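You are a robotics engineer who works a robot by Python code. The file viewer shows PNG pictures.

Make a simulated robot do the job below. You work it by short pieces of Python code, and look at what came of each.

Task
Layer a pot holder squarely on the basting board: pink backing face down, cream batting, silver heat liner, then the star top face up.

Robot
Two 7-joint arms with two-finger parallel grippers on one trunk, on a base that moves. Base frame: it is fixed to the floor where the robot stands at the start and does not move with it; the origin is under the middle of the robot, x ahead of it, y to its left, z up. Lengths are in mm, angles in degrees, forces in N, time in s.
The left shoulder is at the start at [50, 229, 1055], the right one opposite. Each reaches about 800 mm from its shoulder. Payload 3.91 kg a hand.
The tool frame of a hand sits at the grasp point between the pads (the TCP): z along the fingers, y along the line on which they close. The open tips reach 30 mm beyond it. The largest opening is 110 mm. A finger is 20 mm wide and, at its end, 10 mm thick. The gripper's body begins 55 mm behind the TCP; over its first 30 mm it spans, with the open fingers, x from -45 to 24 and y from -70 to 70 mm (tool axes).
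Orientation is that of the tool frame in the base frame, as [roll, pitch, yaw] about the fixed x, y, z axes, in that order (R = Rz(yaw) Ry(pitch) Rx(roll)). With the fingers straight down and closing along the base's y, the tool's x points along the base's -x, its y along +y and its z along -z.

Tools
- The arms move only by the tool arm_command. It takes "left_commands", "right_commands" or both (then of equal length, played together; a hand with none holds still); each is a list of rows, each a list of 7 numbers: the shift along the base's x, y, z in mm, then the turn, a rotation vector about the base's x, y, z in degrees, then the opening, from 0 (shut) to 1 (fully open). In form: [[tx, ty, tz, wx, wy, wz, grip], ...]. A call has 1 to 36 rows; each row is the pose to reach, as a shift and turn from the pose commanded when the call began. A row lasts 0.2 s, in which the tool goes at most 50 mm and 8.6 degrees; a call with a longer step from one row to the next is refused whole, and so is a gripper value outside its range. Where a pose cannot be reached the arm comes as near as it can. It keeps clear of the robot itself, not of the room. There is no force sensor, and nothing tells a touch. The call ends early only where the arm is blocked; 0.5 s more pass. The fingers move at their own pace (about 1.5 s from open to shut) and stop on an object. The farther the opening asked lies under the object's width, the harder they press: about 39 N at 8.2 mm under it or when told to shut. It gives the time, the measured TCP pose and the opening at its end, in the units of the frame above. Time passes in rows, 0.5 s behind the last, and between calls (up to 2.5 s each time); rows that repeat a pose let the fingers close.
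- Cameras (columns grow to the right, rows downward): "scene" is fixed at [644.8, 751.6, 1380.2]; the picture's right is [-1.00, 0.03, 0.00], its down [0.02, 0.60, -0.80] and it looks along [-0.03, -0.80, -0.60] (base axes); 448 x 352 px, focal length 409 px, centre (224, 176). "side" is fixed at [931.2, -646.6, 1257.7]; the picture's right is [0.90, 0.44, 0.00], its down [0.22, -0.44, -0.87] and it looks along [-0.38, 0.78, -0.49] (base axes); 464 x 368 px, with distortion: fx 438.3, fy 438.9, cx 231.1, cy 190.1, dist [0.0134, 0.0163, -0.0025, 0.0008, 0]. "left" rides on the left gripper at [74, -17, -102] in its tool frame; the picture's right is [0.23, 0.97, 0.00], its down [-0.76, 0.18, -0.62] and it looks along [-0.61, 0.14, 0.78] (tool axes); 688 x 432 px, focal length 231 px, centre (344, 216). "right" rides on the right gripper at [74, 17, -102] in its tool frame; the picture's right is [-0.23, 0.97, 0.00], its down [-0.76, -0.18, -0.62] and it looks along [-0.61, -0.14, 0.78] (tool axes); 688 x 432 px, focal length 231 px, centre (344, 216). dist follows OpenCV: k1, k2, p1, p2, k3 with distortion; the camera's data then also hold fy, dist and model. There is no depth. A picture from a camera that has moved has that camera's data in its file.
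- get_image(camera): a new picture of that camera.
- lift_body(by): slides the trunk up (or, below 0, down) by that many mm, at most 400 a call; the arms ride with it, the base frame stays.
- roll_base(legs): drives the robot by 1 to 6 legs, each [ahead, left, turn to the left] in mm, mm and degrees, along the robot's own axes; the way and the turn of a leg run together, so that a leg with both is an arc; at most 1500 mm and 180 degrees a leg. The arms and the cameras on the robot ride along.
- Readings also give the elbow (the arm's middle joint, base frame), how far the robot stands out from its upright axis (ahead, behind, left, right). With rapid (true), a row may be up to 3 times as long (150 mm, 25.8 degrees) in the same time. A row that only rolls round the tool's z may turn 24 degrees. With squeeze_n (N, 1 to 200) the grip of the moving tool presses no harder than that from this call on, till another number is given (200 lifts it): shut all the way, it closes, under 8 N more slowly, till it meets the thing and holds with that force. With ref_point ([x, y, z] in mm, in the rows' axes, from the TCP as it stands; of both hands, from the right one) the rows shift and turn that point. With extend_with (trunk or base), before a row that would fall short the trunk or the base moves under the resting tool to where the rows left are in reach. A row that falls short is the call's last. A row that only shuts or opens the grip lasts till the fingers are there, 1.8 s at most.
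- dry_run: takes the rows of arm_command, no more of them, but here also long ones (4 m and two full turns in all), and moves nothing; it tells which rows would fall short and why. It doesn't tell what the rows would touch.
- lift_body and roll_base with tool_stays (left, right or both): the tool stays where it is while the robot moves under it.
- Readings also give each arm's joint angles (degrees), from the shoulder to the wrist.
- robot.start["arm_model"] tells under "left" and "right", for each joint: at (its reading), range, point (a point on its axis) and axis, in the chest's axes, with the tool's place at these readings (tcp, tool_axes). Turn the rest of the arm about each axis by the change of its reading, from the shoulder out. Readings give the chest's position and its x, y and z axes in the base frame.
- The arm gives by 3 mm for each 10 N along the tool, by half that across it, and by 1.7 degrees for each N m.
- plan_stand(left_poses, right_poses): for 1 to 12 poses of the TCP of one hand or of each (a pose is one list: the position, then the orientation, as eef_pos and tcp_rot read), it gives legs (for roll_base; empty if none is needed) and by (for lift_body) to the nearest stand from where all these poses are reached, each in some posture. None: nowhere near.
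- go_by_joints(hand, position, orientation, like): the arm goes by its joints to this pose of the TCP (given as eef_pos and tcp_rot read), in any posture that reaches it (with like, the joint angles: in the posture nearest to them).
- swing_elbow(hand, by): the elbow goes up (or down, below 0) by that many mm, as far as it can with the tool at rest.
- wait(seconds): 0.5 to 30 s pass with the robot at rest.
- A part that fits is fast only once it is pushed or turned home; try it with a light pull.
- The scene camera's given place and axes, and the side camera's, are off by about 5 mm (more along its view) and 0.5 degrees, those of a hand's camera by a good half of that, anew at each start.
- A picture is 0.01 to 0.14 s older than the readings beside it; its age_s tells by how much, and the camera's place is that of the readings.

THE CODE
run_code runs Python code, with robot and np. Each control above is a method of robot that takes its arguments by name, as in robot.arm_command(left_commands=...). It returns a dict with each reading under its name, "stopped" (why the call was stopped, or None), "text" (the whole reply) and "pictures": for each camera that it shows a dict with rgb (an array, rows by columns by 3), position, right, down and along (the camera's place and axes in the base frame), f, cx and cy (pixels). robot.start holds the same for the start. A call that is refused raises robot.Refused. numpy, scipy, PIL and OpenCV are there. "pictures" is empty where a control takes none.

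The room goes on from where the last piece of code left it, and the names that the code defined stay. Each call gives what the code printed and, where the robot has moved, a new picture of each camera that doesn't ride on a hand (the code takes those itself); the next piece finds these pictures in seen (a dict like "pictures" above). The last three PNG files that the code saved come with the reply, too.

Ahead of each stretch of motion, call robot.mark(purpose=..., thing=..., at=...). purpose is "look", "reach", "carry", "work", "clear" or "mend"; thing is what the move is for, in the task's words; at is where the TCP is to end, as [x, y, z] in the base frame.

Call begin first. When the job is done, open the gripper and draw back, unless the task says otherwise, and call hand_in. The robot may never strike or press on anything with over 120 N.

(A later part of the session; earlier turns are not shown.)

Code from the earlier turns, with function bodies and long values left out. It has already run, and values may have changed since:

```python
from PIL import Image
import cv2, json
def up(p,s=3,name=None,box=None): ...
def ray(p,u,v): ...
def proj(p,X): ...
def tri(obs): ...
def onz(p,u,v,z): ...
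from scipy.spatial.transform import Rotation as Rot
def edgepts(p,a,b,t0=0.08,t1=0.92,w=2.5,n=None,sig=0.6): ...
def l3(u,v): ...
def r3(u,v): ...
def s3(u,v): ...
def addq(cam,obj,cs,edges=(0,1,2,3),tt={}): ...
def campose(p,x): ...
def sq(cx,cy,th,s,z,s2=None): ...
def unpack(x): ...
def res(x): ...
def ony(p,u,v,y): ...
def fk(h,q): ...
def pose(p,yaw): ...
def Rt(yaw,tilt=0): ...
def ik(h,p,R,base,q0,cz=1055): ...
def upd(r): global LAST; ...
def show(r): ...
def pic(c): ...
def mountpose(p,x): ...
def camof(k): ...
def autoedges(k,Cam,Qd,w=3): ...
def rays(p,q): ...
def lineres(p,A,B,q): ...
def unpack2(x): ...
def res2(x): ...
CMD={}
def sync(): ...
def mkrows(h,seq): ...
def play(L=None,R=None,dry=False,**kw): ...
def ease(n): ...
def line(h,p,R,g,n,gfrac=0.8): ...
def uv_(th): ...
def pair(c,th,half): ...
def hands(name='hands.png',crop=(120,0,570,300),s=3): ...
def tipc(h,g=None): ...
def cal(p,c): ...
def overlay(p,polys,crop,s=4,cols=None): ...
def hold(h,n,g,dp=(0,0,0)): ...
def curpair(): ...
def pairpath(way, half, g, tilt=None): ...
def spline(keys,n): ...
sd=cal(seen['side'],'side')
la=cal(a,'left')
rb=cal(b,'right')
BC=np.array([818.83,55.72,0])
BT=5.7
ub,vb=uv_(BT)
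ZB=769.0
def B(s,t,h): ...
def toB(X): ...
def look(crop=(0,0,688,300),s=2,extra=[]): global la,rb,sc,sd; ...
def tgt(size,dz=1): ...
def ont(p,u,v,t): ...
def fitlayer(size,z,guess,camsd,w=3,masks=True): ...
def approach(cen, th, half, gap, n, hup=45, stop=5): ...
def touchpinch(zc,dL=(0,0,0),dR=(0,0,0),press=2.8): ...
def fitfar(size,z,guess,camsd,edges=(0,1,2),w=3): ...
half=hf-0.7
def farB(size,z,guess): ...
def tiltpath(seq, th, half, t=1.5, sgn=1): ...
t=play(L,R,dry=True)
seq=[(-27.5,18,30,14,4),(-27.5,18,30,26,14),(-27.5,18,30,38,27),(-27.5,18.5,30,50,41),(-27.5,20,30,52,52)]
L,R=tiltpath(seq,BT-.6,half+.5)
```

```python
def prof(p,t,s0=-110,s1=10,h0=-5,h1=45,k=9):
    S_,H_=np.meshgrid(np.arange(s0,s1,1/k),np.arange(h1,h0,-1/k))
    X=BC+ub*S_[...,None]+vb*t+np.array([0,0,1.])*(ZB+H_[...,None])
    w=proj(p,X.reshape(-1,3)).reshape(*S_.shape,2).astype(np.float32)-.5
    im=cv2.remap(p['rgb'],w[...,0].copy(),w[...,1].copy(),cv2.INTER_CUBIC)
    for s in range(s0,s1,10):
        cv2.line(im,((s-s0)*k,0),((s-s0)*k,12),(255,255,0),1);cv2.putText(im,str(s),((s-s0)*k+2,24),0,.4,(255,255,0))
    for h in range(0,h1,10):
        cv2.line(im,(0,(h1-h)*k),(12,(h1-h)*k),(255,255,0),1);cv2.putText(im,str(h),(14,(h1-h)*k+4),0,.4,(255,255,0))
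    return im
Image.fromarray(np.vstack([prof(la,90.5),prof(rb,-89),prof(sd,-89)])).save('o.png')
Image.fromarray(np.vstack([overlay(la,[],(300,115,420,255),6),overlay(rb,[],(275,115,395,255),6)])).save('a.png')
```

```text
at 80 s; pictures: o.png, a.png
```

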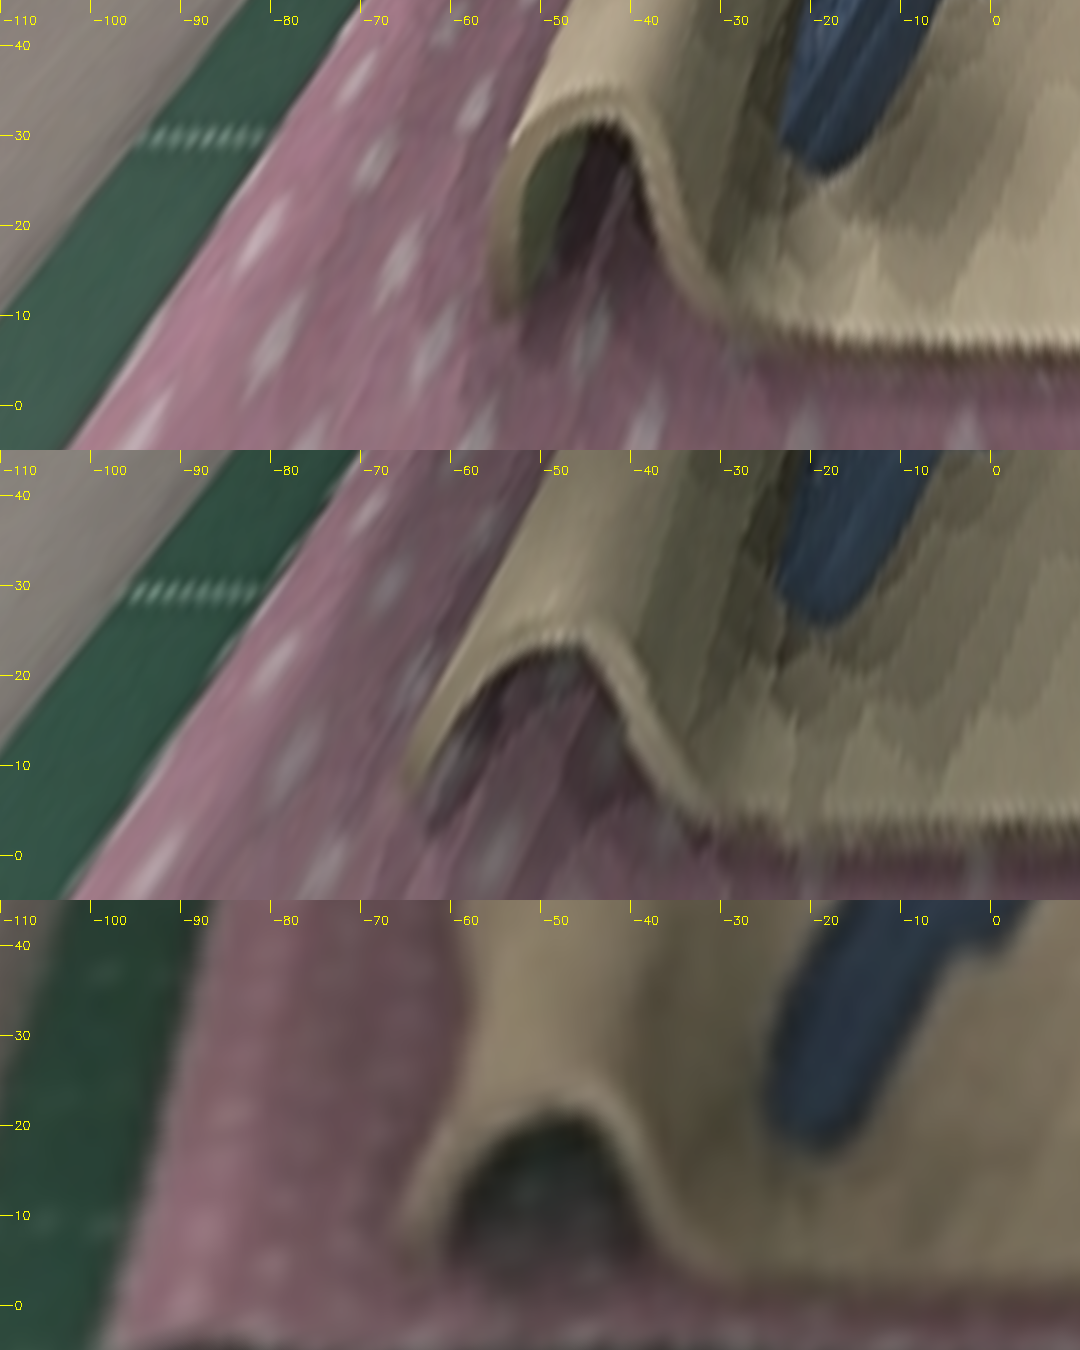

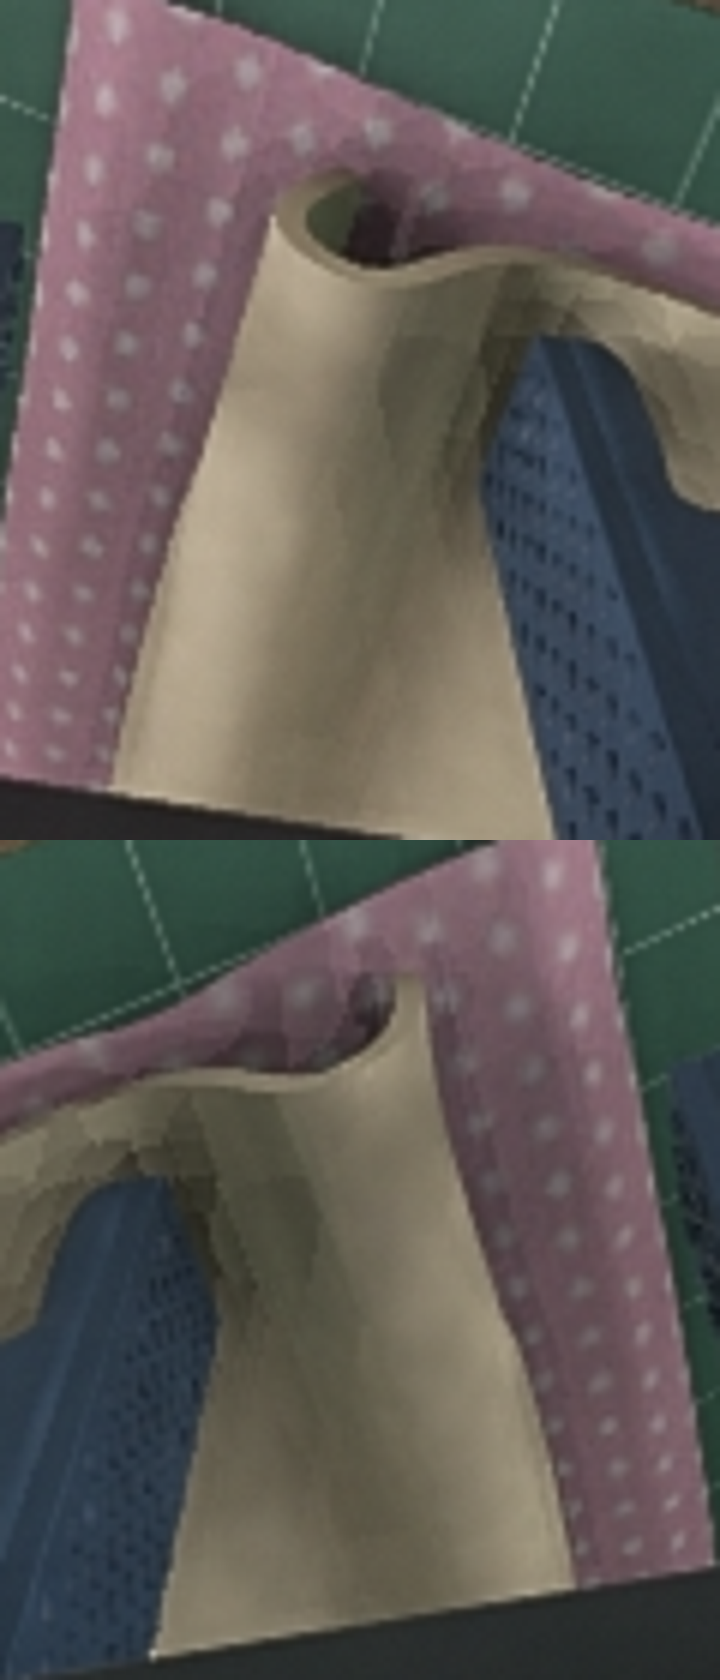

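```python
def fing(h,s_o,hh,gap,t,tilt=0,th=BT,gc=None,sgn=1):
    # pose from the outer finger's inner tip edge (s_o,hh); the sheet lies toward sgn*s
    u,v=uv_(th);ar=np.radians(tilt);z=-sgn*np.sin(ar)*u-np.cos(ar)*np.array([0,0,1.]);y=sgn*np.cos(ar)*u-np.sin(ar)*np.array([0,0,1.])
    tip=B(s_o,t,hh)-[0,0,30]+y*gap/2
    Rm=Rot.from_rotvec(v*sgn*ar).as_matrix()@Rt(th+(90 if h=='left' else -90))
    return (tip-30*z,Rm,(gap if gc is None else gc)/110)
tL,tR=78.8,-75.8
keyL=[(-72,45,52,24),(-70,41,52,17),(-68,36,52,10),(-65,30,48,4),(-61,24,44,0),(-55,19.5,40,0),(-49,17,40,0),(-44.5,13.5,40,0),(-42,10.5,40,0),(-42,6.2,40,0)]
keyR=[(-73,45,52,24),(-72,41,52,17),(-71,36,52,10),(-69,30,48,4),(-66,24,44,0),(-60,19.5,40,0),(-55.5,16.5,40,0),(-52.5,13,40,0),(-51,10.5,40,0),(-51,6.2,40,0)]
L=[fing('left',s,h,g_,tL,a) for s,h,g_,a in keyL];R=[fing('right',s,h,g_,tR,a) for s,h,g_,a in keyR]
print([round(h-g_*np.sin(np.radians(a))-10*np.sin(np.radians(a)),1) for s,h,g_,a in keyL])
robot.mark(purpose='mend',thing='cream batting',at=[float(a) for a in B(-26,1,7)])
r=play(L,R)
look(extra=[tgt(182.3,5),tgt(199.1)])
Image.fromarray(np.vstack([prof(la,90.5,s1=30,k=8),prof(rb,-89,s1=30,k=8),prof(sd,-89,s1=30,k=8)])).save('scene.png')
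```

```text
[np.float64(19.8), np.float64(22.9), np.float64(25.2), np.float64(26.0), np.float64(24.0), np.float64(19.5), np.float64(17.0), np.float64(13.5), np.float64(10.5), np.float64(6.2)]
left err [-0.4 -1.1  2.2] [-0.3  0.3  0.1] gap 39.3 at [788.7 130.8 807.4]
right err [ 1.1 -1.4  0.6] [ 0.1  0.  -0. ] gap 39.3 at [796.6 -24.2 805.8]
at 82 s; pictures: scene, side, hands.png, side.png, scene.png
```

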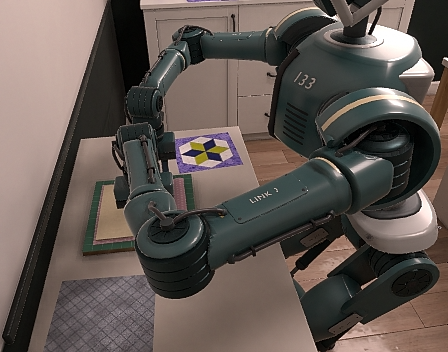

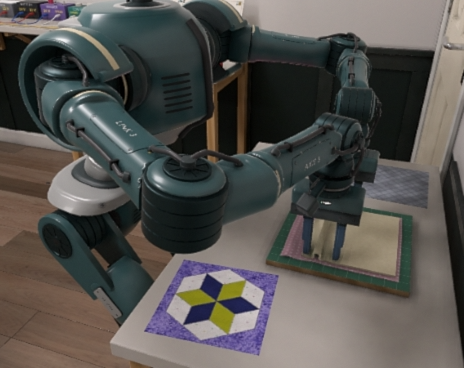

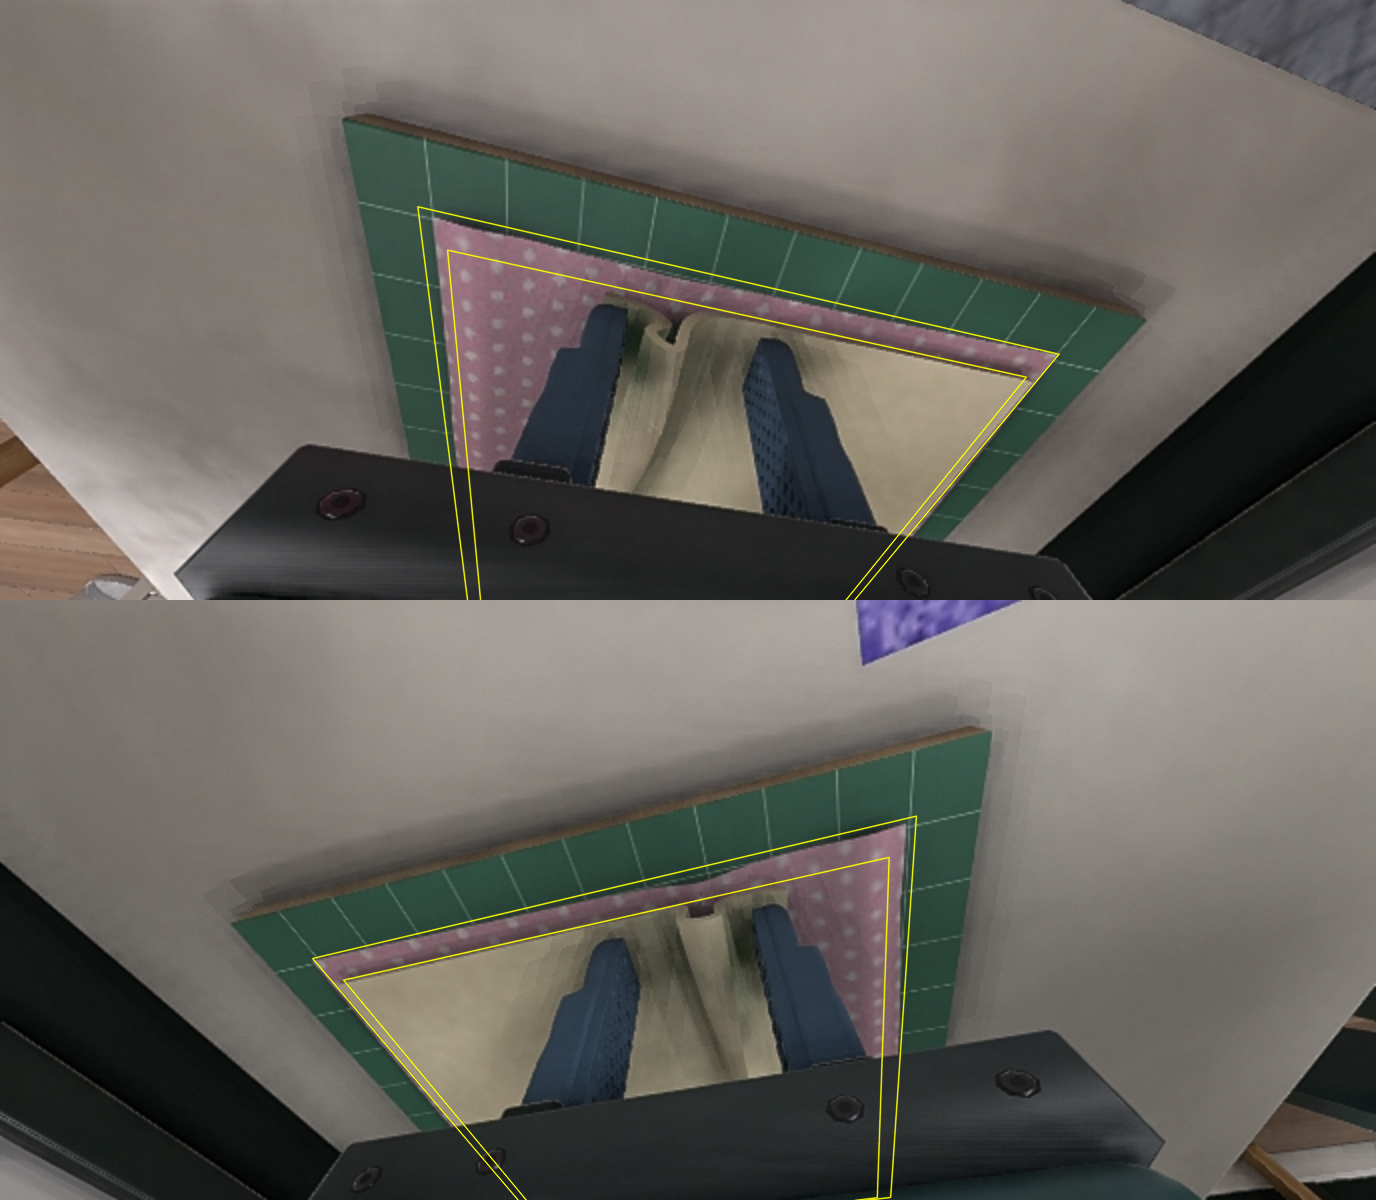

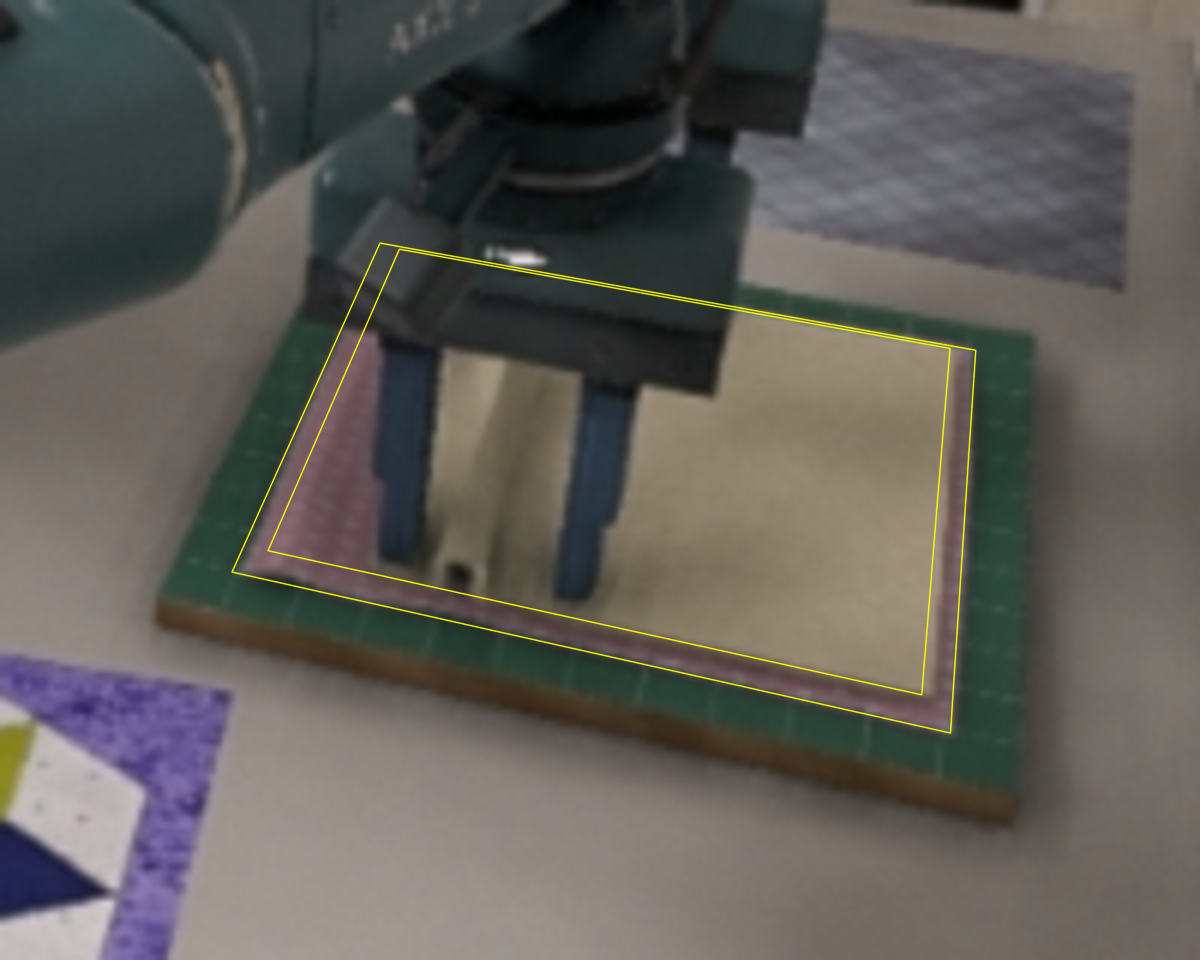

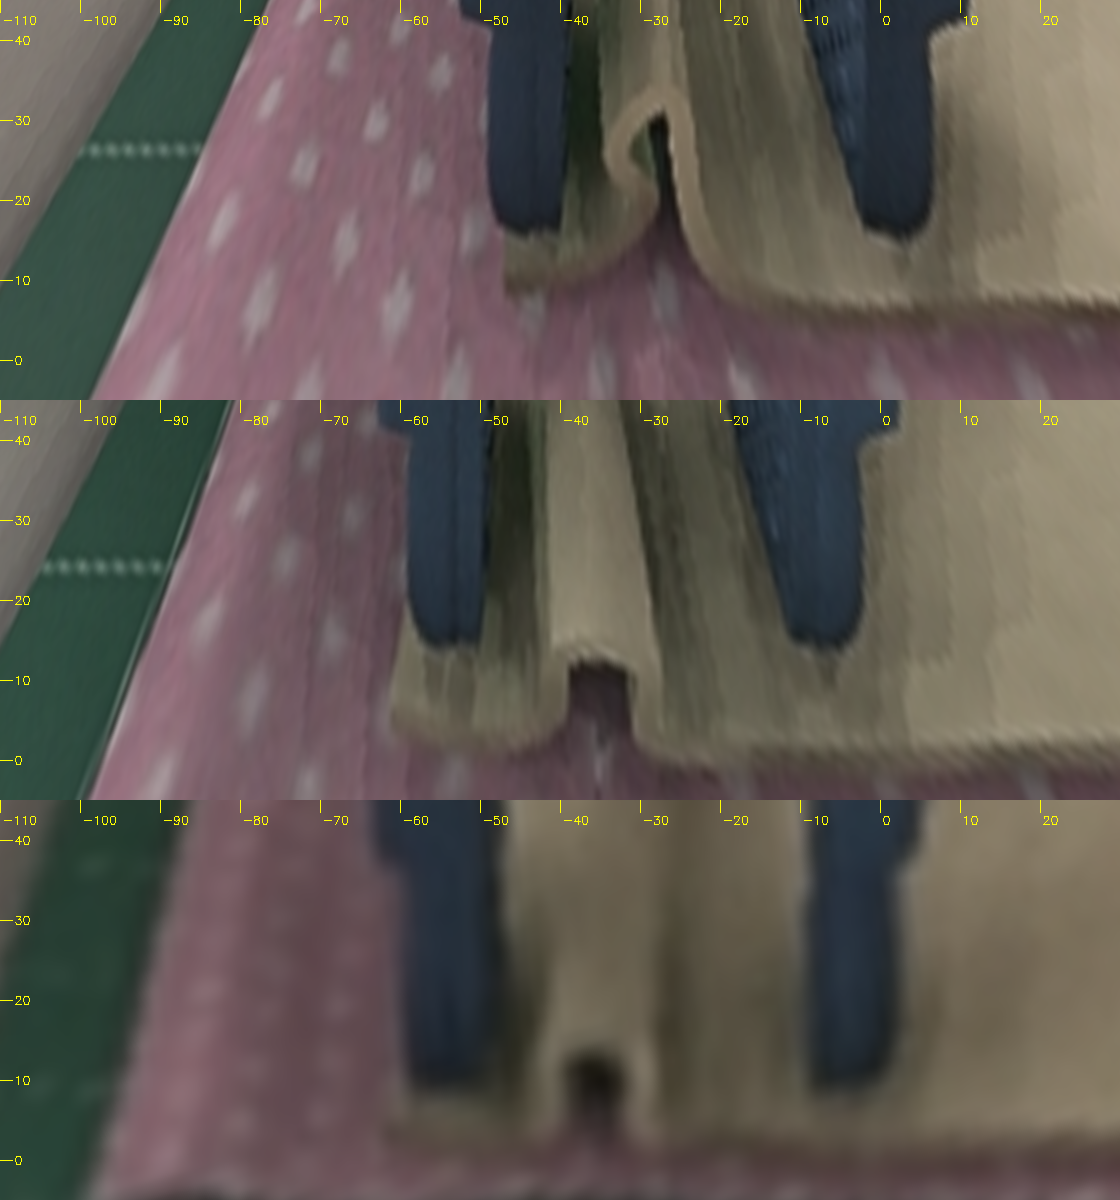

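```python
n=8
L=[fing('left',-42-42*k/n,6.2,40+42*k/n,tL) for k in range(1,n+1)]
R=[fing('right',-51-29*k/n,5.7,40+29*k/n,tR) for k in range(1,n+1)]
r=play(L,R)
look(extra=[tgt(182.3,5),tgt(199.1)])
Image.fromarray(np.vstack([prof(la,90.5,s1=30,k=8),prof(rb,-89,s1=30,k=8),prof(sd,-89,s1=30,k=8)])).save('scene.png')
```

```text
left err [ 0.5 -0.9  2.2] [ 0.  -0.2 -0. ] gap 82.0 at [768.7 129.  807.4]
right err [1.3 0.5 2.1] [ 0.2 -0.1 -0. ] gap 68.9 at [782.4 -23.7 806.8]
at 84 s; pictures: scene, side, hands.png, side.png, scene.png
```

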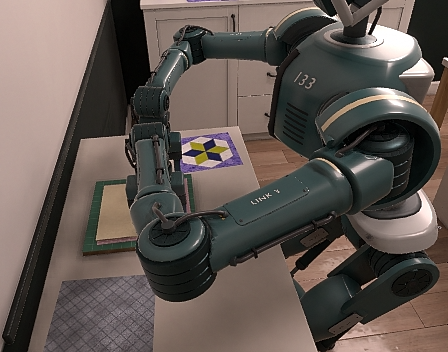

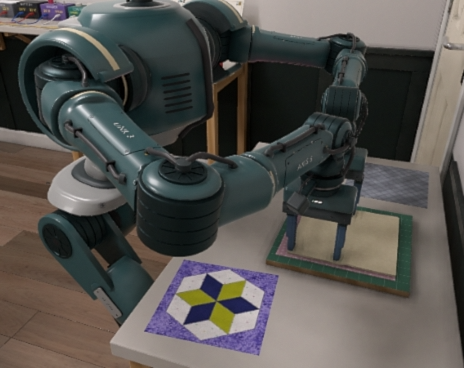

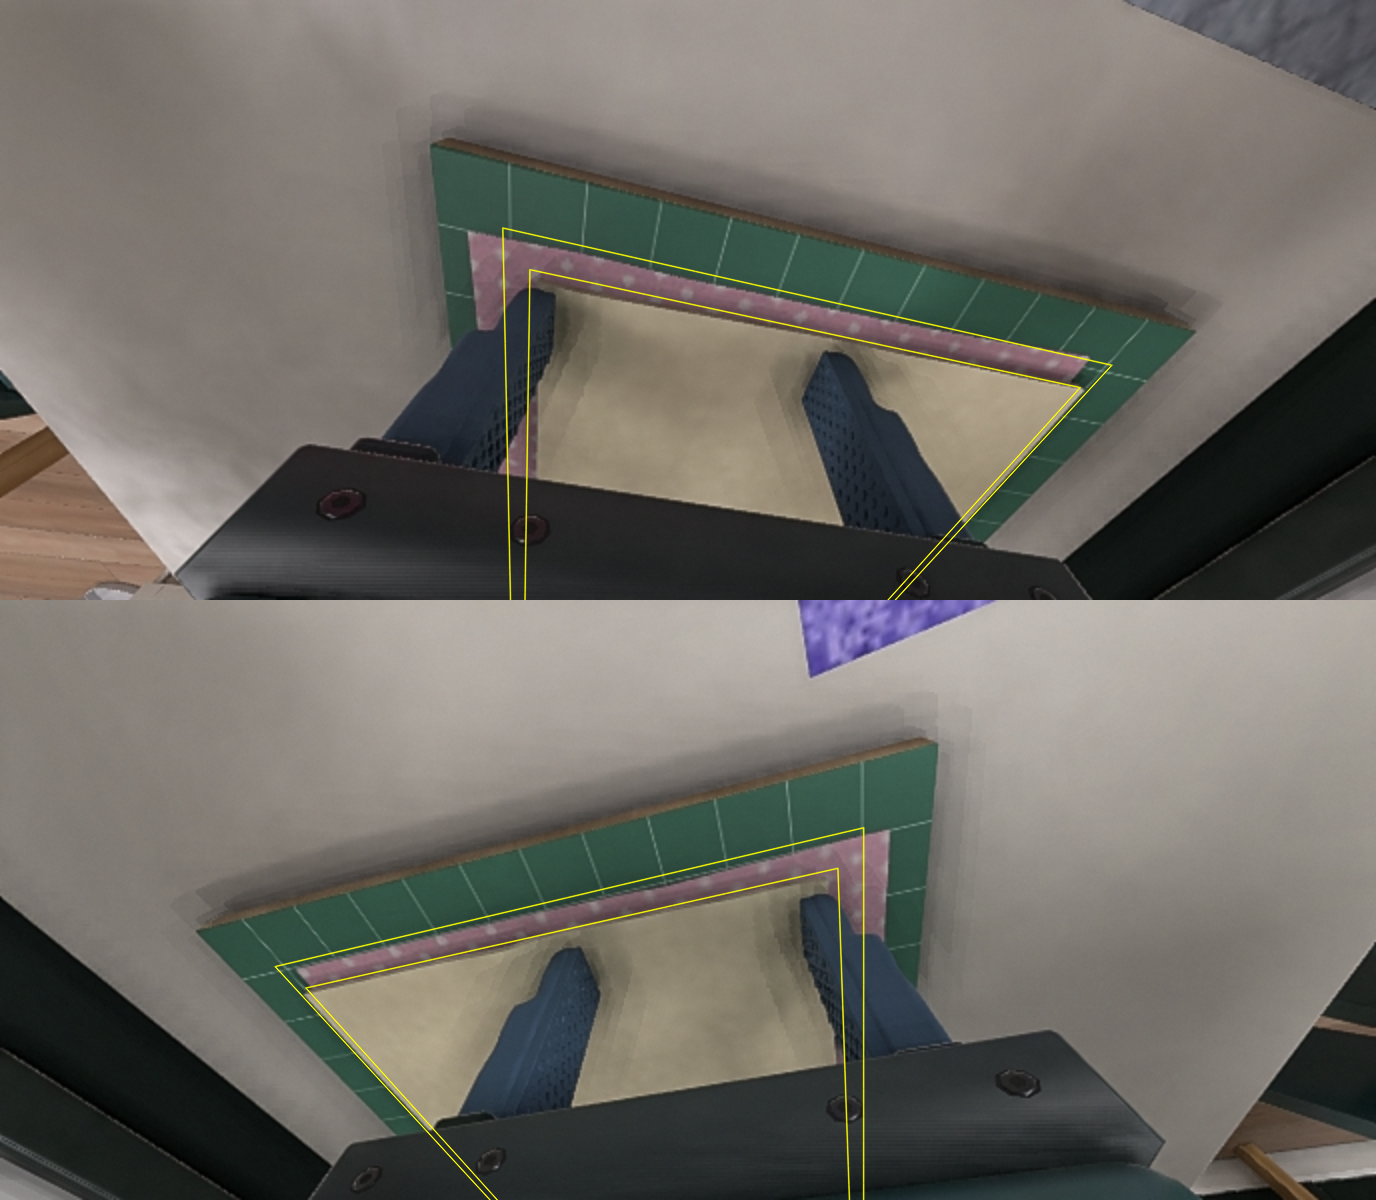

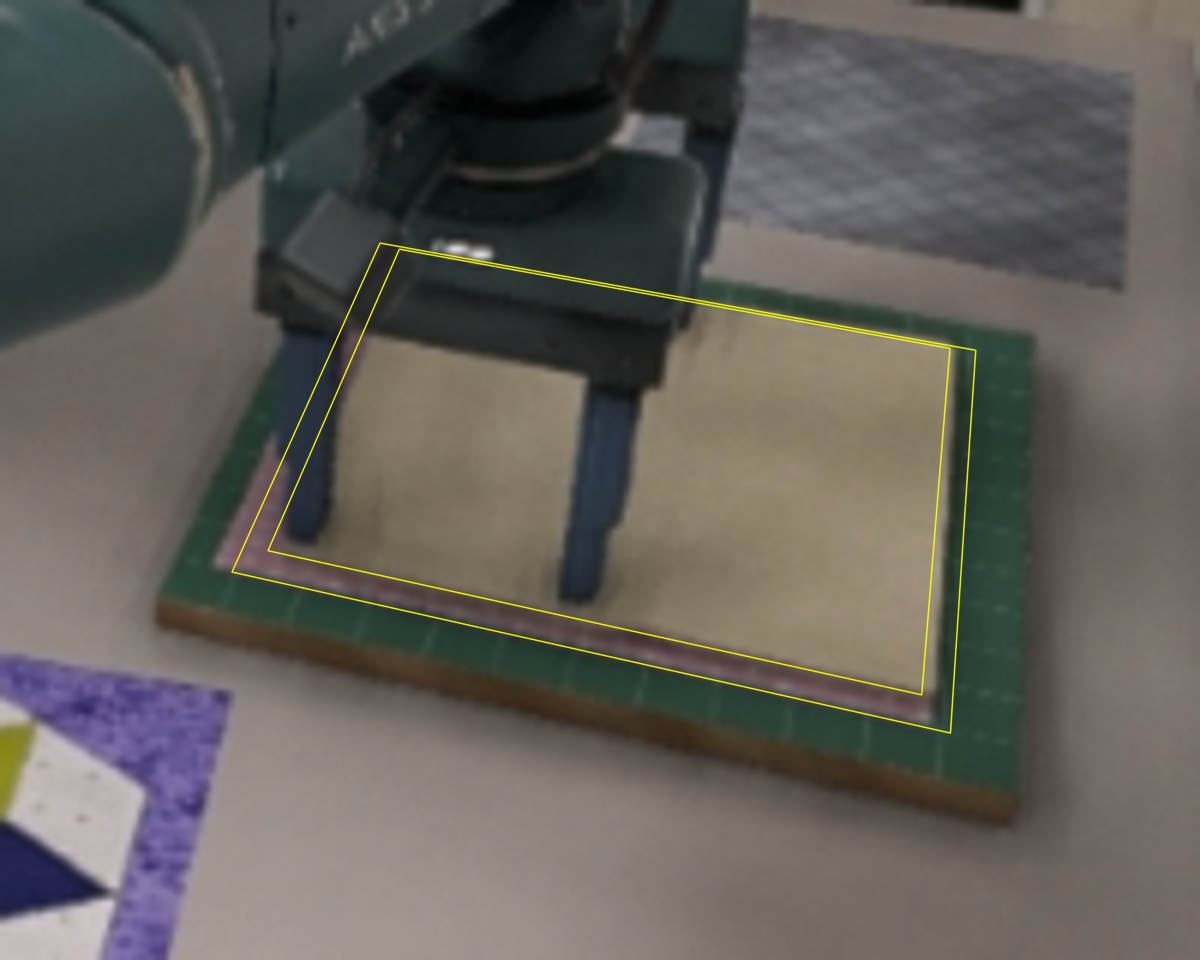

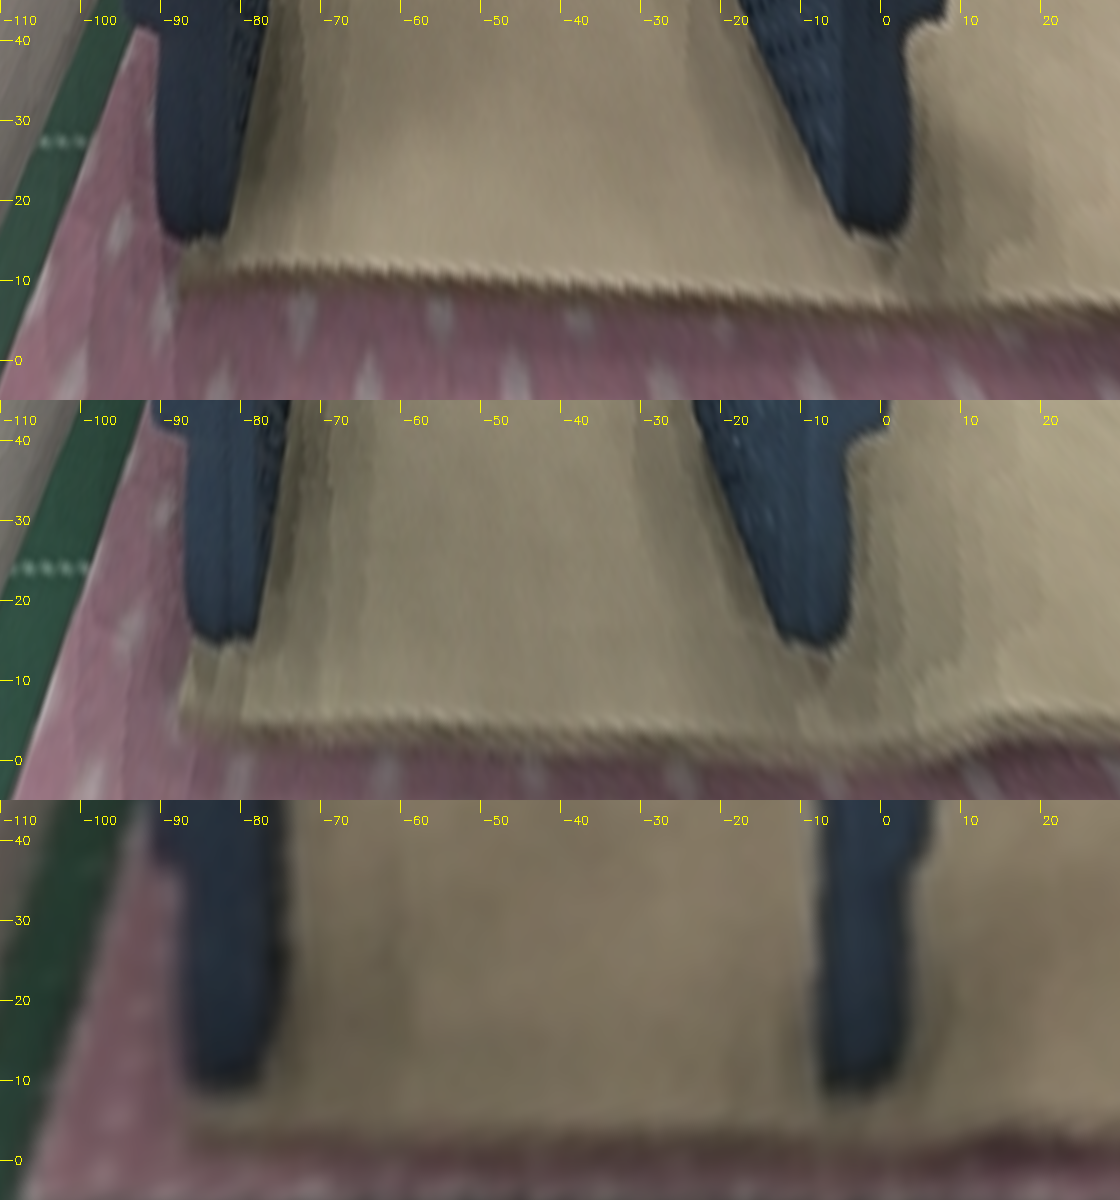

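```python
def topview(p,h,k=4,lim=125):
    T_,S_=np.meshgrid(np.arange(lim,-lim,-1/k),np.arange(lim,-lim,-1/k))
    X=BC+ub*S_[...,None]+vb*T_[...,None]+np.array([0,0,ZB+h])
    w=proj(p,X.reshape(-1,3)).reshape(*S_.shape,2).astype(np.float32)-.5
    return cv2.remap(p['rgb'],w[...,0].copy(),w[...,1].copy(),cv2.INTER_CUBIC)
def pB(p,u,v,h): return toB(onz(p,u,v,ZB+h))[:2].round(1)
print('pink nl',pB(la,467/2,230/2,1.5),'fl',pB(la,1089/2,357/2,.8),'nr',pB(rb,890/2,229/2,1.5),'fr',pB(rb,297/2,370/2,.8))
print('cream fl',pB(la,1085/2,389/2,5.2),'fr',pB(rb,302/2,391/2,5.2))
print('board',pB(la,431/2,146/2,0),pB(la,1195/2,331/2,0),pB(rb,938/2,143/2,0),pB(rb,197/2,331/2,0))
print('side pink nr',pB(sd,240+215/6,160+566/6,1.5),'fr',pB(sd,240+932/6,160+723/6,.8),'cream fr',pB(sd,240+932/6,160+692/6,5.2),'fl',pB(sd,240+955/6,160+347/6,5.2))
```

```text
pink nl [-109.   97.] fl [ 89.8 100.5] nr [-106.7  -97.7] fr [ 93.4 -96.6]
cream fl [92.9 91.1] fr [ 93.3 -90.5]
board [-116.9  115.3] [117.2 115.9] [-118.4 -116.1] [ 115.5 -116.7]
side pink nr [-104.9  -99.1] fr [ 94.7 -96.8] cream fr [ 93.6 -89.2] fl [92.6 92.3]
at 84 s; pictures: none, as the robot has not moved
```

```python
n=3
L=[fing('left',-84+9.4*k,6.1,82,tL-.2*k,th=BT-1*k) for k in ease(n)]
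R=[fing('right',-80+6.8*k,5.7,69,tR-.2*k,th=BT-1*k) for k in ease(n)]
r=play(L,R)
look(extra=[tgt(182.3,5),tgt(199.1)])
```

```text
left err [ 0.4 -1.9  1. ] [0.1 0.1 0.2] gap 82.0 at [778.1 128.  806.1]
right err [0.2 0.4 1.2] [0.3 0.  0.4] gap 68.9 at [788.1 -23.9 805.9]
at 85 s; pictures: scene, side, hands.png, side.png, scene.png
```

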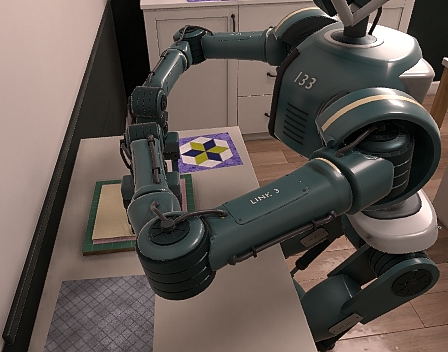

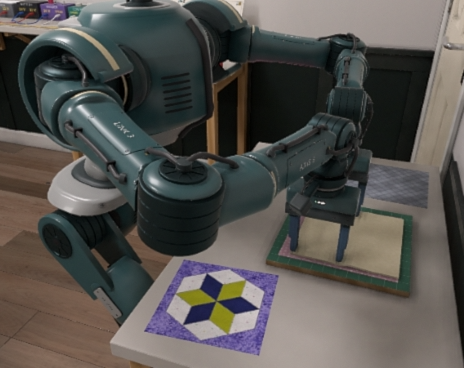

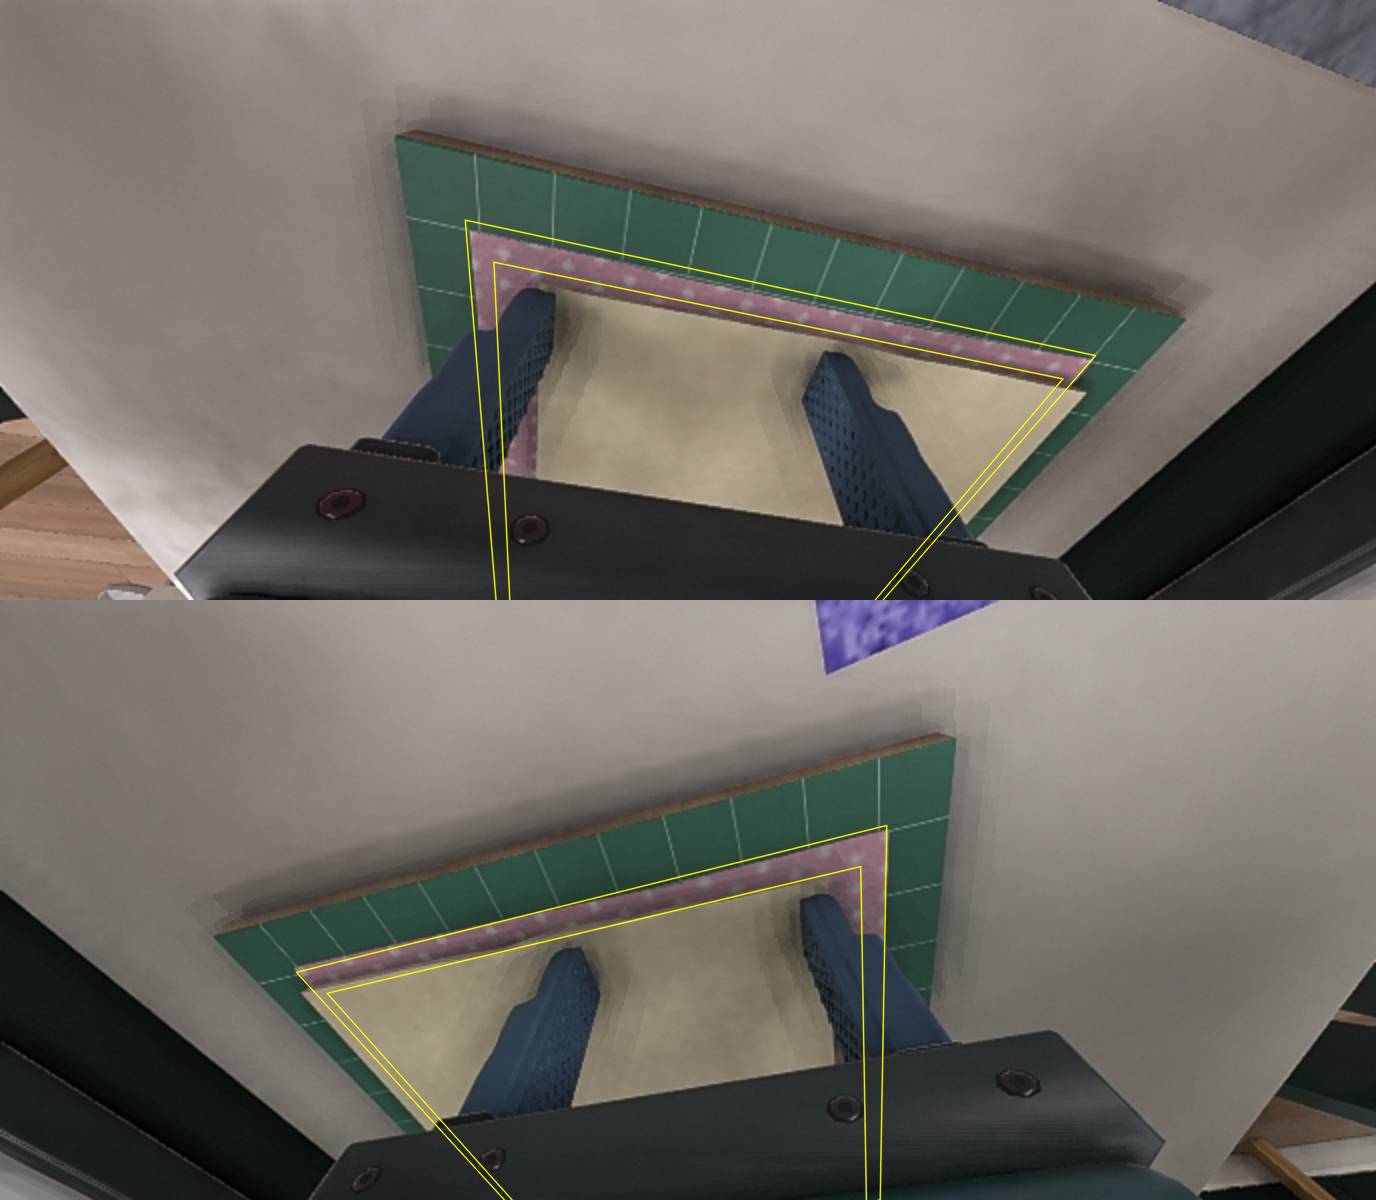

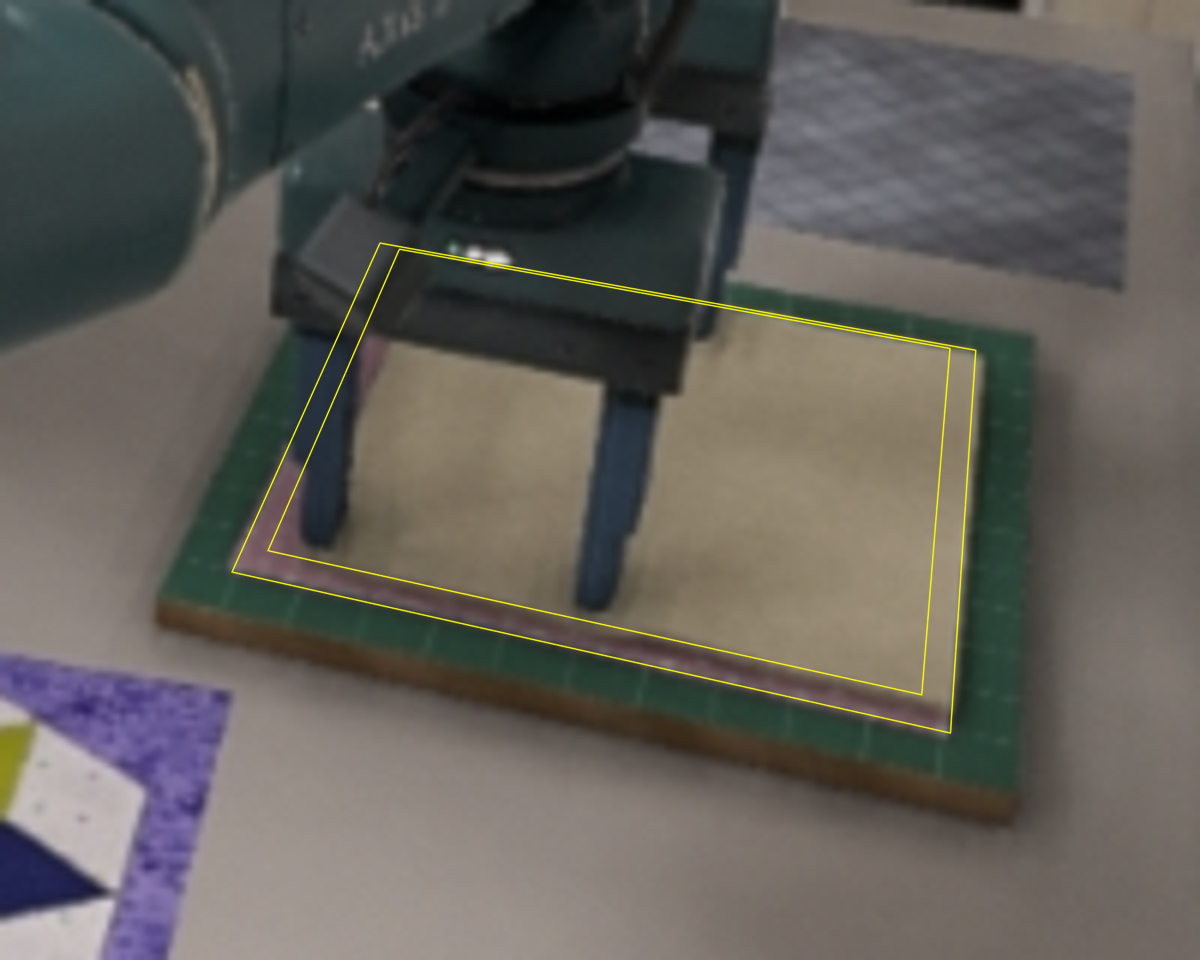

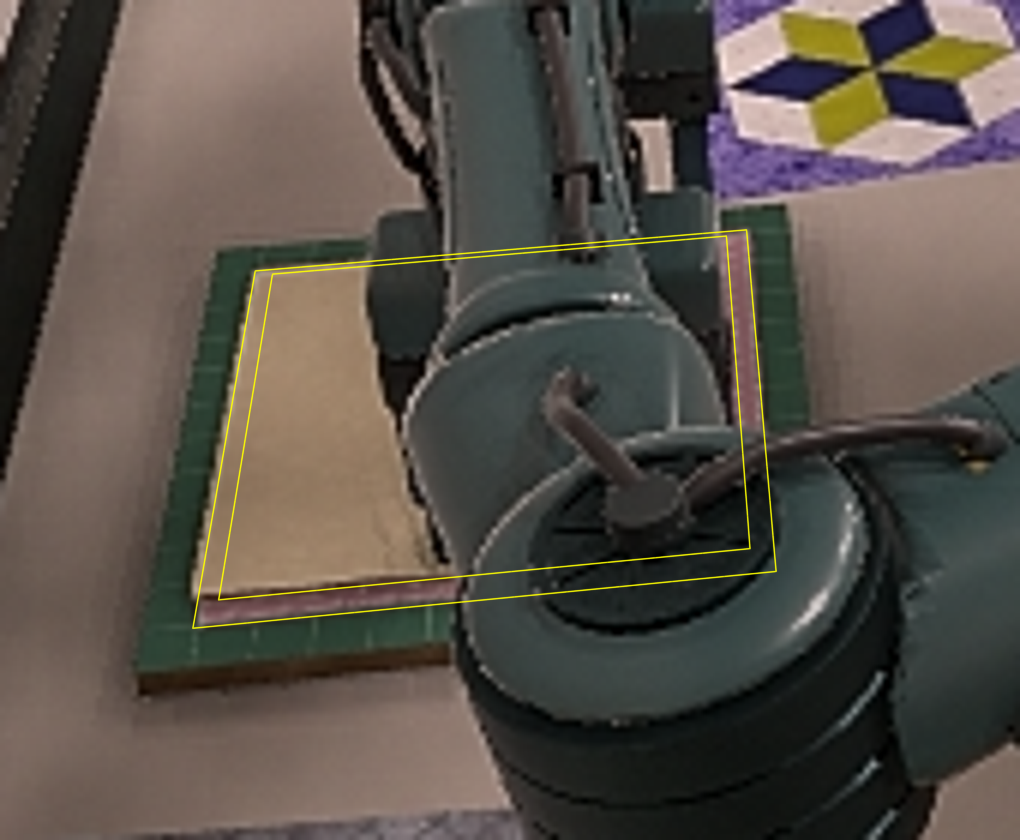

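```python
def pusher(h,s,hh,t,tilt,g=0):
    # s,hh: the near bottom edge of the shut fingers; tilt>0 leans the body toward the robot
    ar=np.radians(tilt);z=np.sin(ar)*ub-np.cos(ar)*np.array([0,0,1.]);y=np.cos(ar)*ub+np.sin(ar)*np.array([0,0,1.])
    tip=B(s,t,hh)-[0,0,30]+y*10
    return (tip-30*z,Rot.from_rotvec(-vb*ar).as_matrix()@Rt(BT+(90 if h=='left' else -90)),g)
K=np.array([(-46,6,78,0),(-46,18,78,0),(-20,30,76,1),(50,34,72,5),(100,24,70,8),(107,12,70,8),(107,3.4,70,8)])
W=spline(K,11);gs=np.clip(.68-np.maximum(0,np.arange(1,12)-1.5)*.11,0,1)
L=[pusher('left',s,h,t+.5,a,g_) for (s,h,t,a),g_ in zip(W,gs)];R=[pusher('right',s,h,-t+.5,a,g_) for (s,h,t,a),g_ in zip(W,gs)]
L[0]=(CMD['left']['p']+[0,0,9],L[0][1],CMD['left']['g']);R[0]=(CMD['right']['p']+[0,0,9],R[0][1],CMD['right']['g'])
t=play(L,R,dry=True);print(t,W.round(0),gs)
if t.startswith('every'):
    robot.mark(purpose='mend',thing='cream batting',at=[float(a) for a in B(100,0,4)])
    r=play(L,R)
    look(extra=[tgt(182.3,5),tgt(199.1)])
```

```text
every row is in reach [[-46.  17.  78.   0.]
 [-38.  25.  77.   0.]
 [-19.  30.  76.   1.]
 [ -0.  32.  75.   2.]
 [ 21.  33.  74.   3.]
 [ 42.  34.  72.   5.]
 [ 63.  33.  71.   6.]
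 [ 84.  30.  70.   7.]
 [ 98.  25.  70.   8.]
 [107.  14.  70.   8.]
 [107.   3.  70.   8.]] [0.68 0.62 0.52 0.41 0.3  0.19 0.08 0.   0.   0.   0.  ]
left err [ 0.4 -1.   0.4] [-0.   0.1 -0. ] gap 0.1 at [924.4 136.1 803.9]
right err [ 2.  -0.3 -0.4] [-0.2  0.2 -0. ] gap 0.1 at [939.9  -2.5 803.1]
at 88 s; pictures: scene, side, hands.png, side.png, scene.png
```

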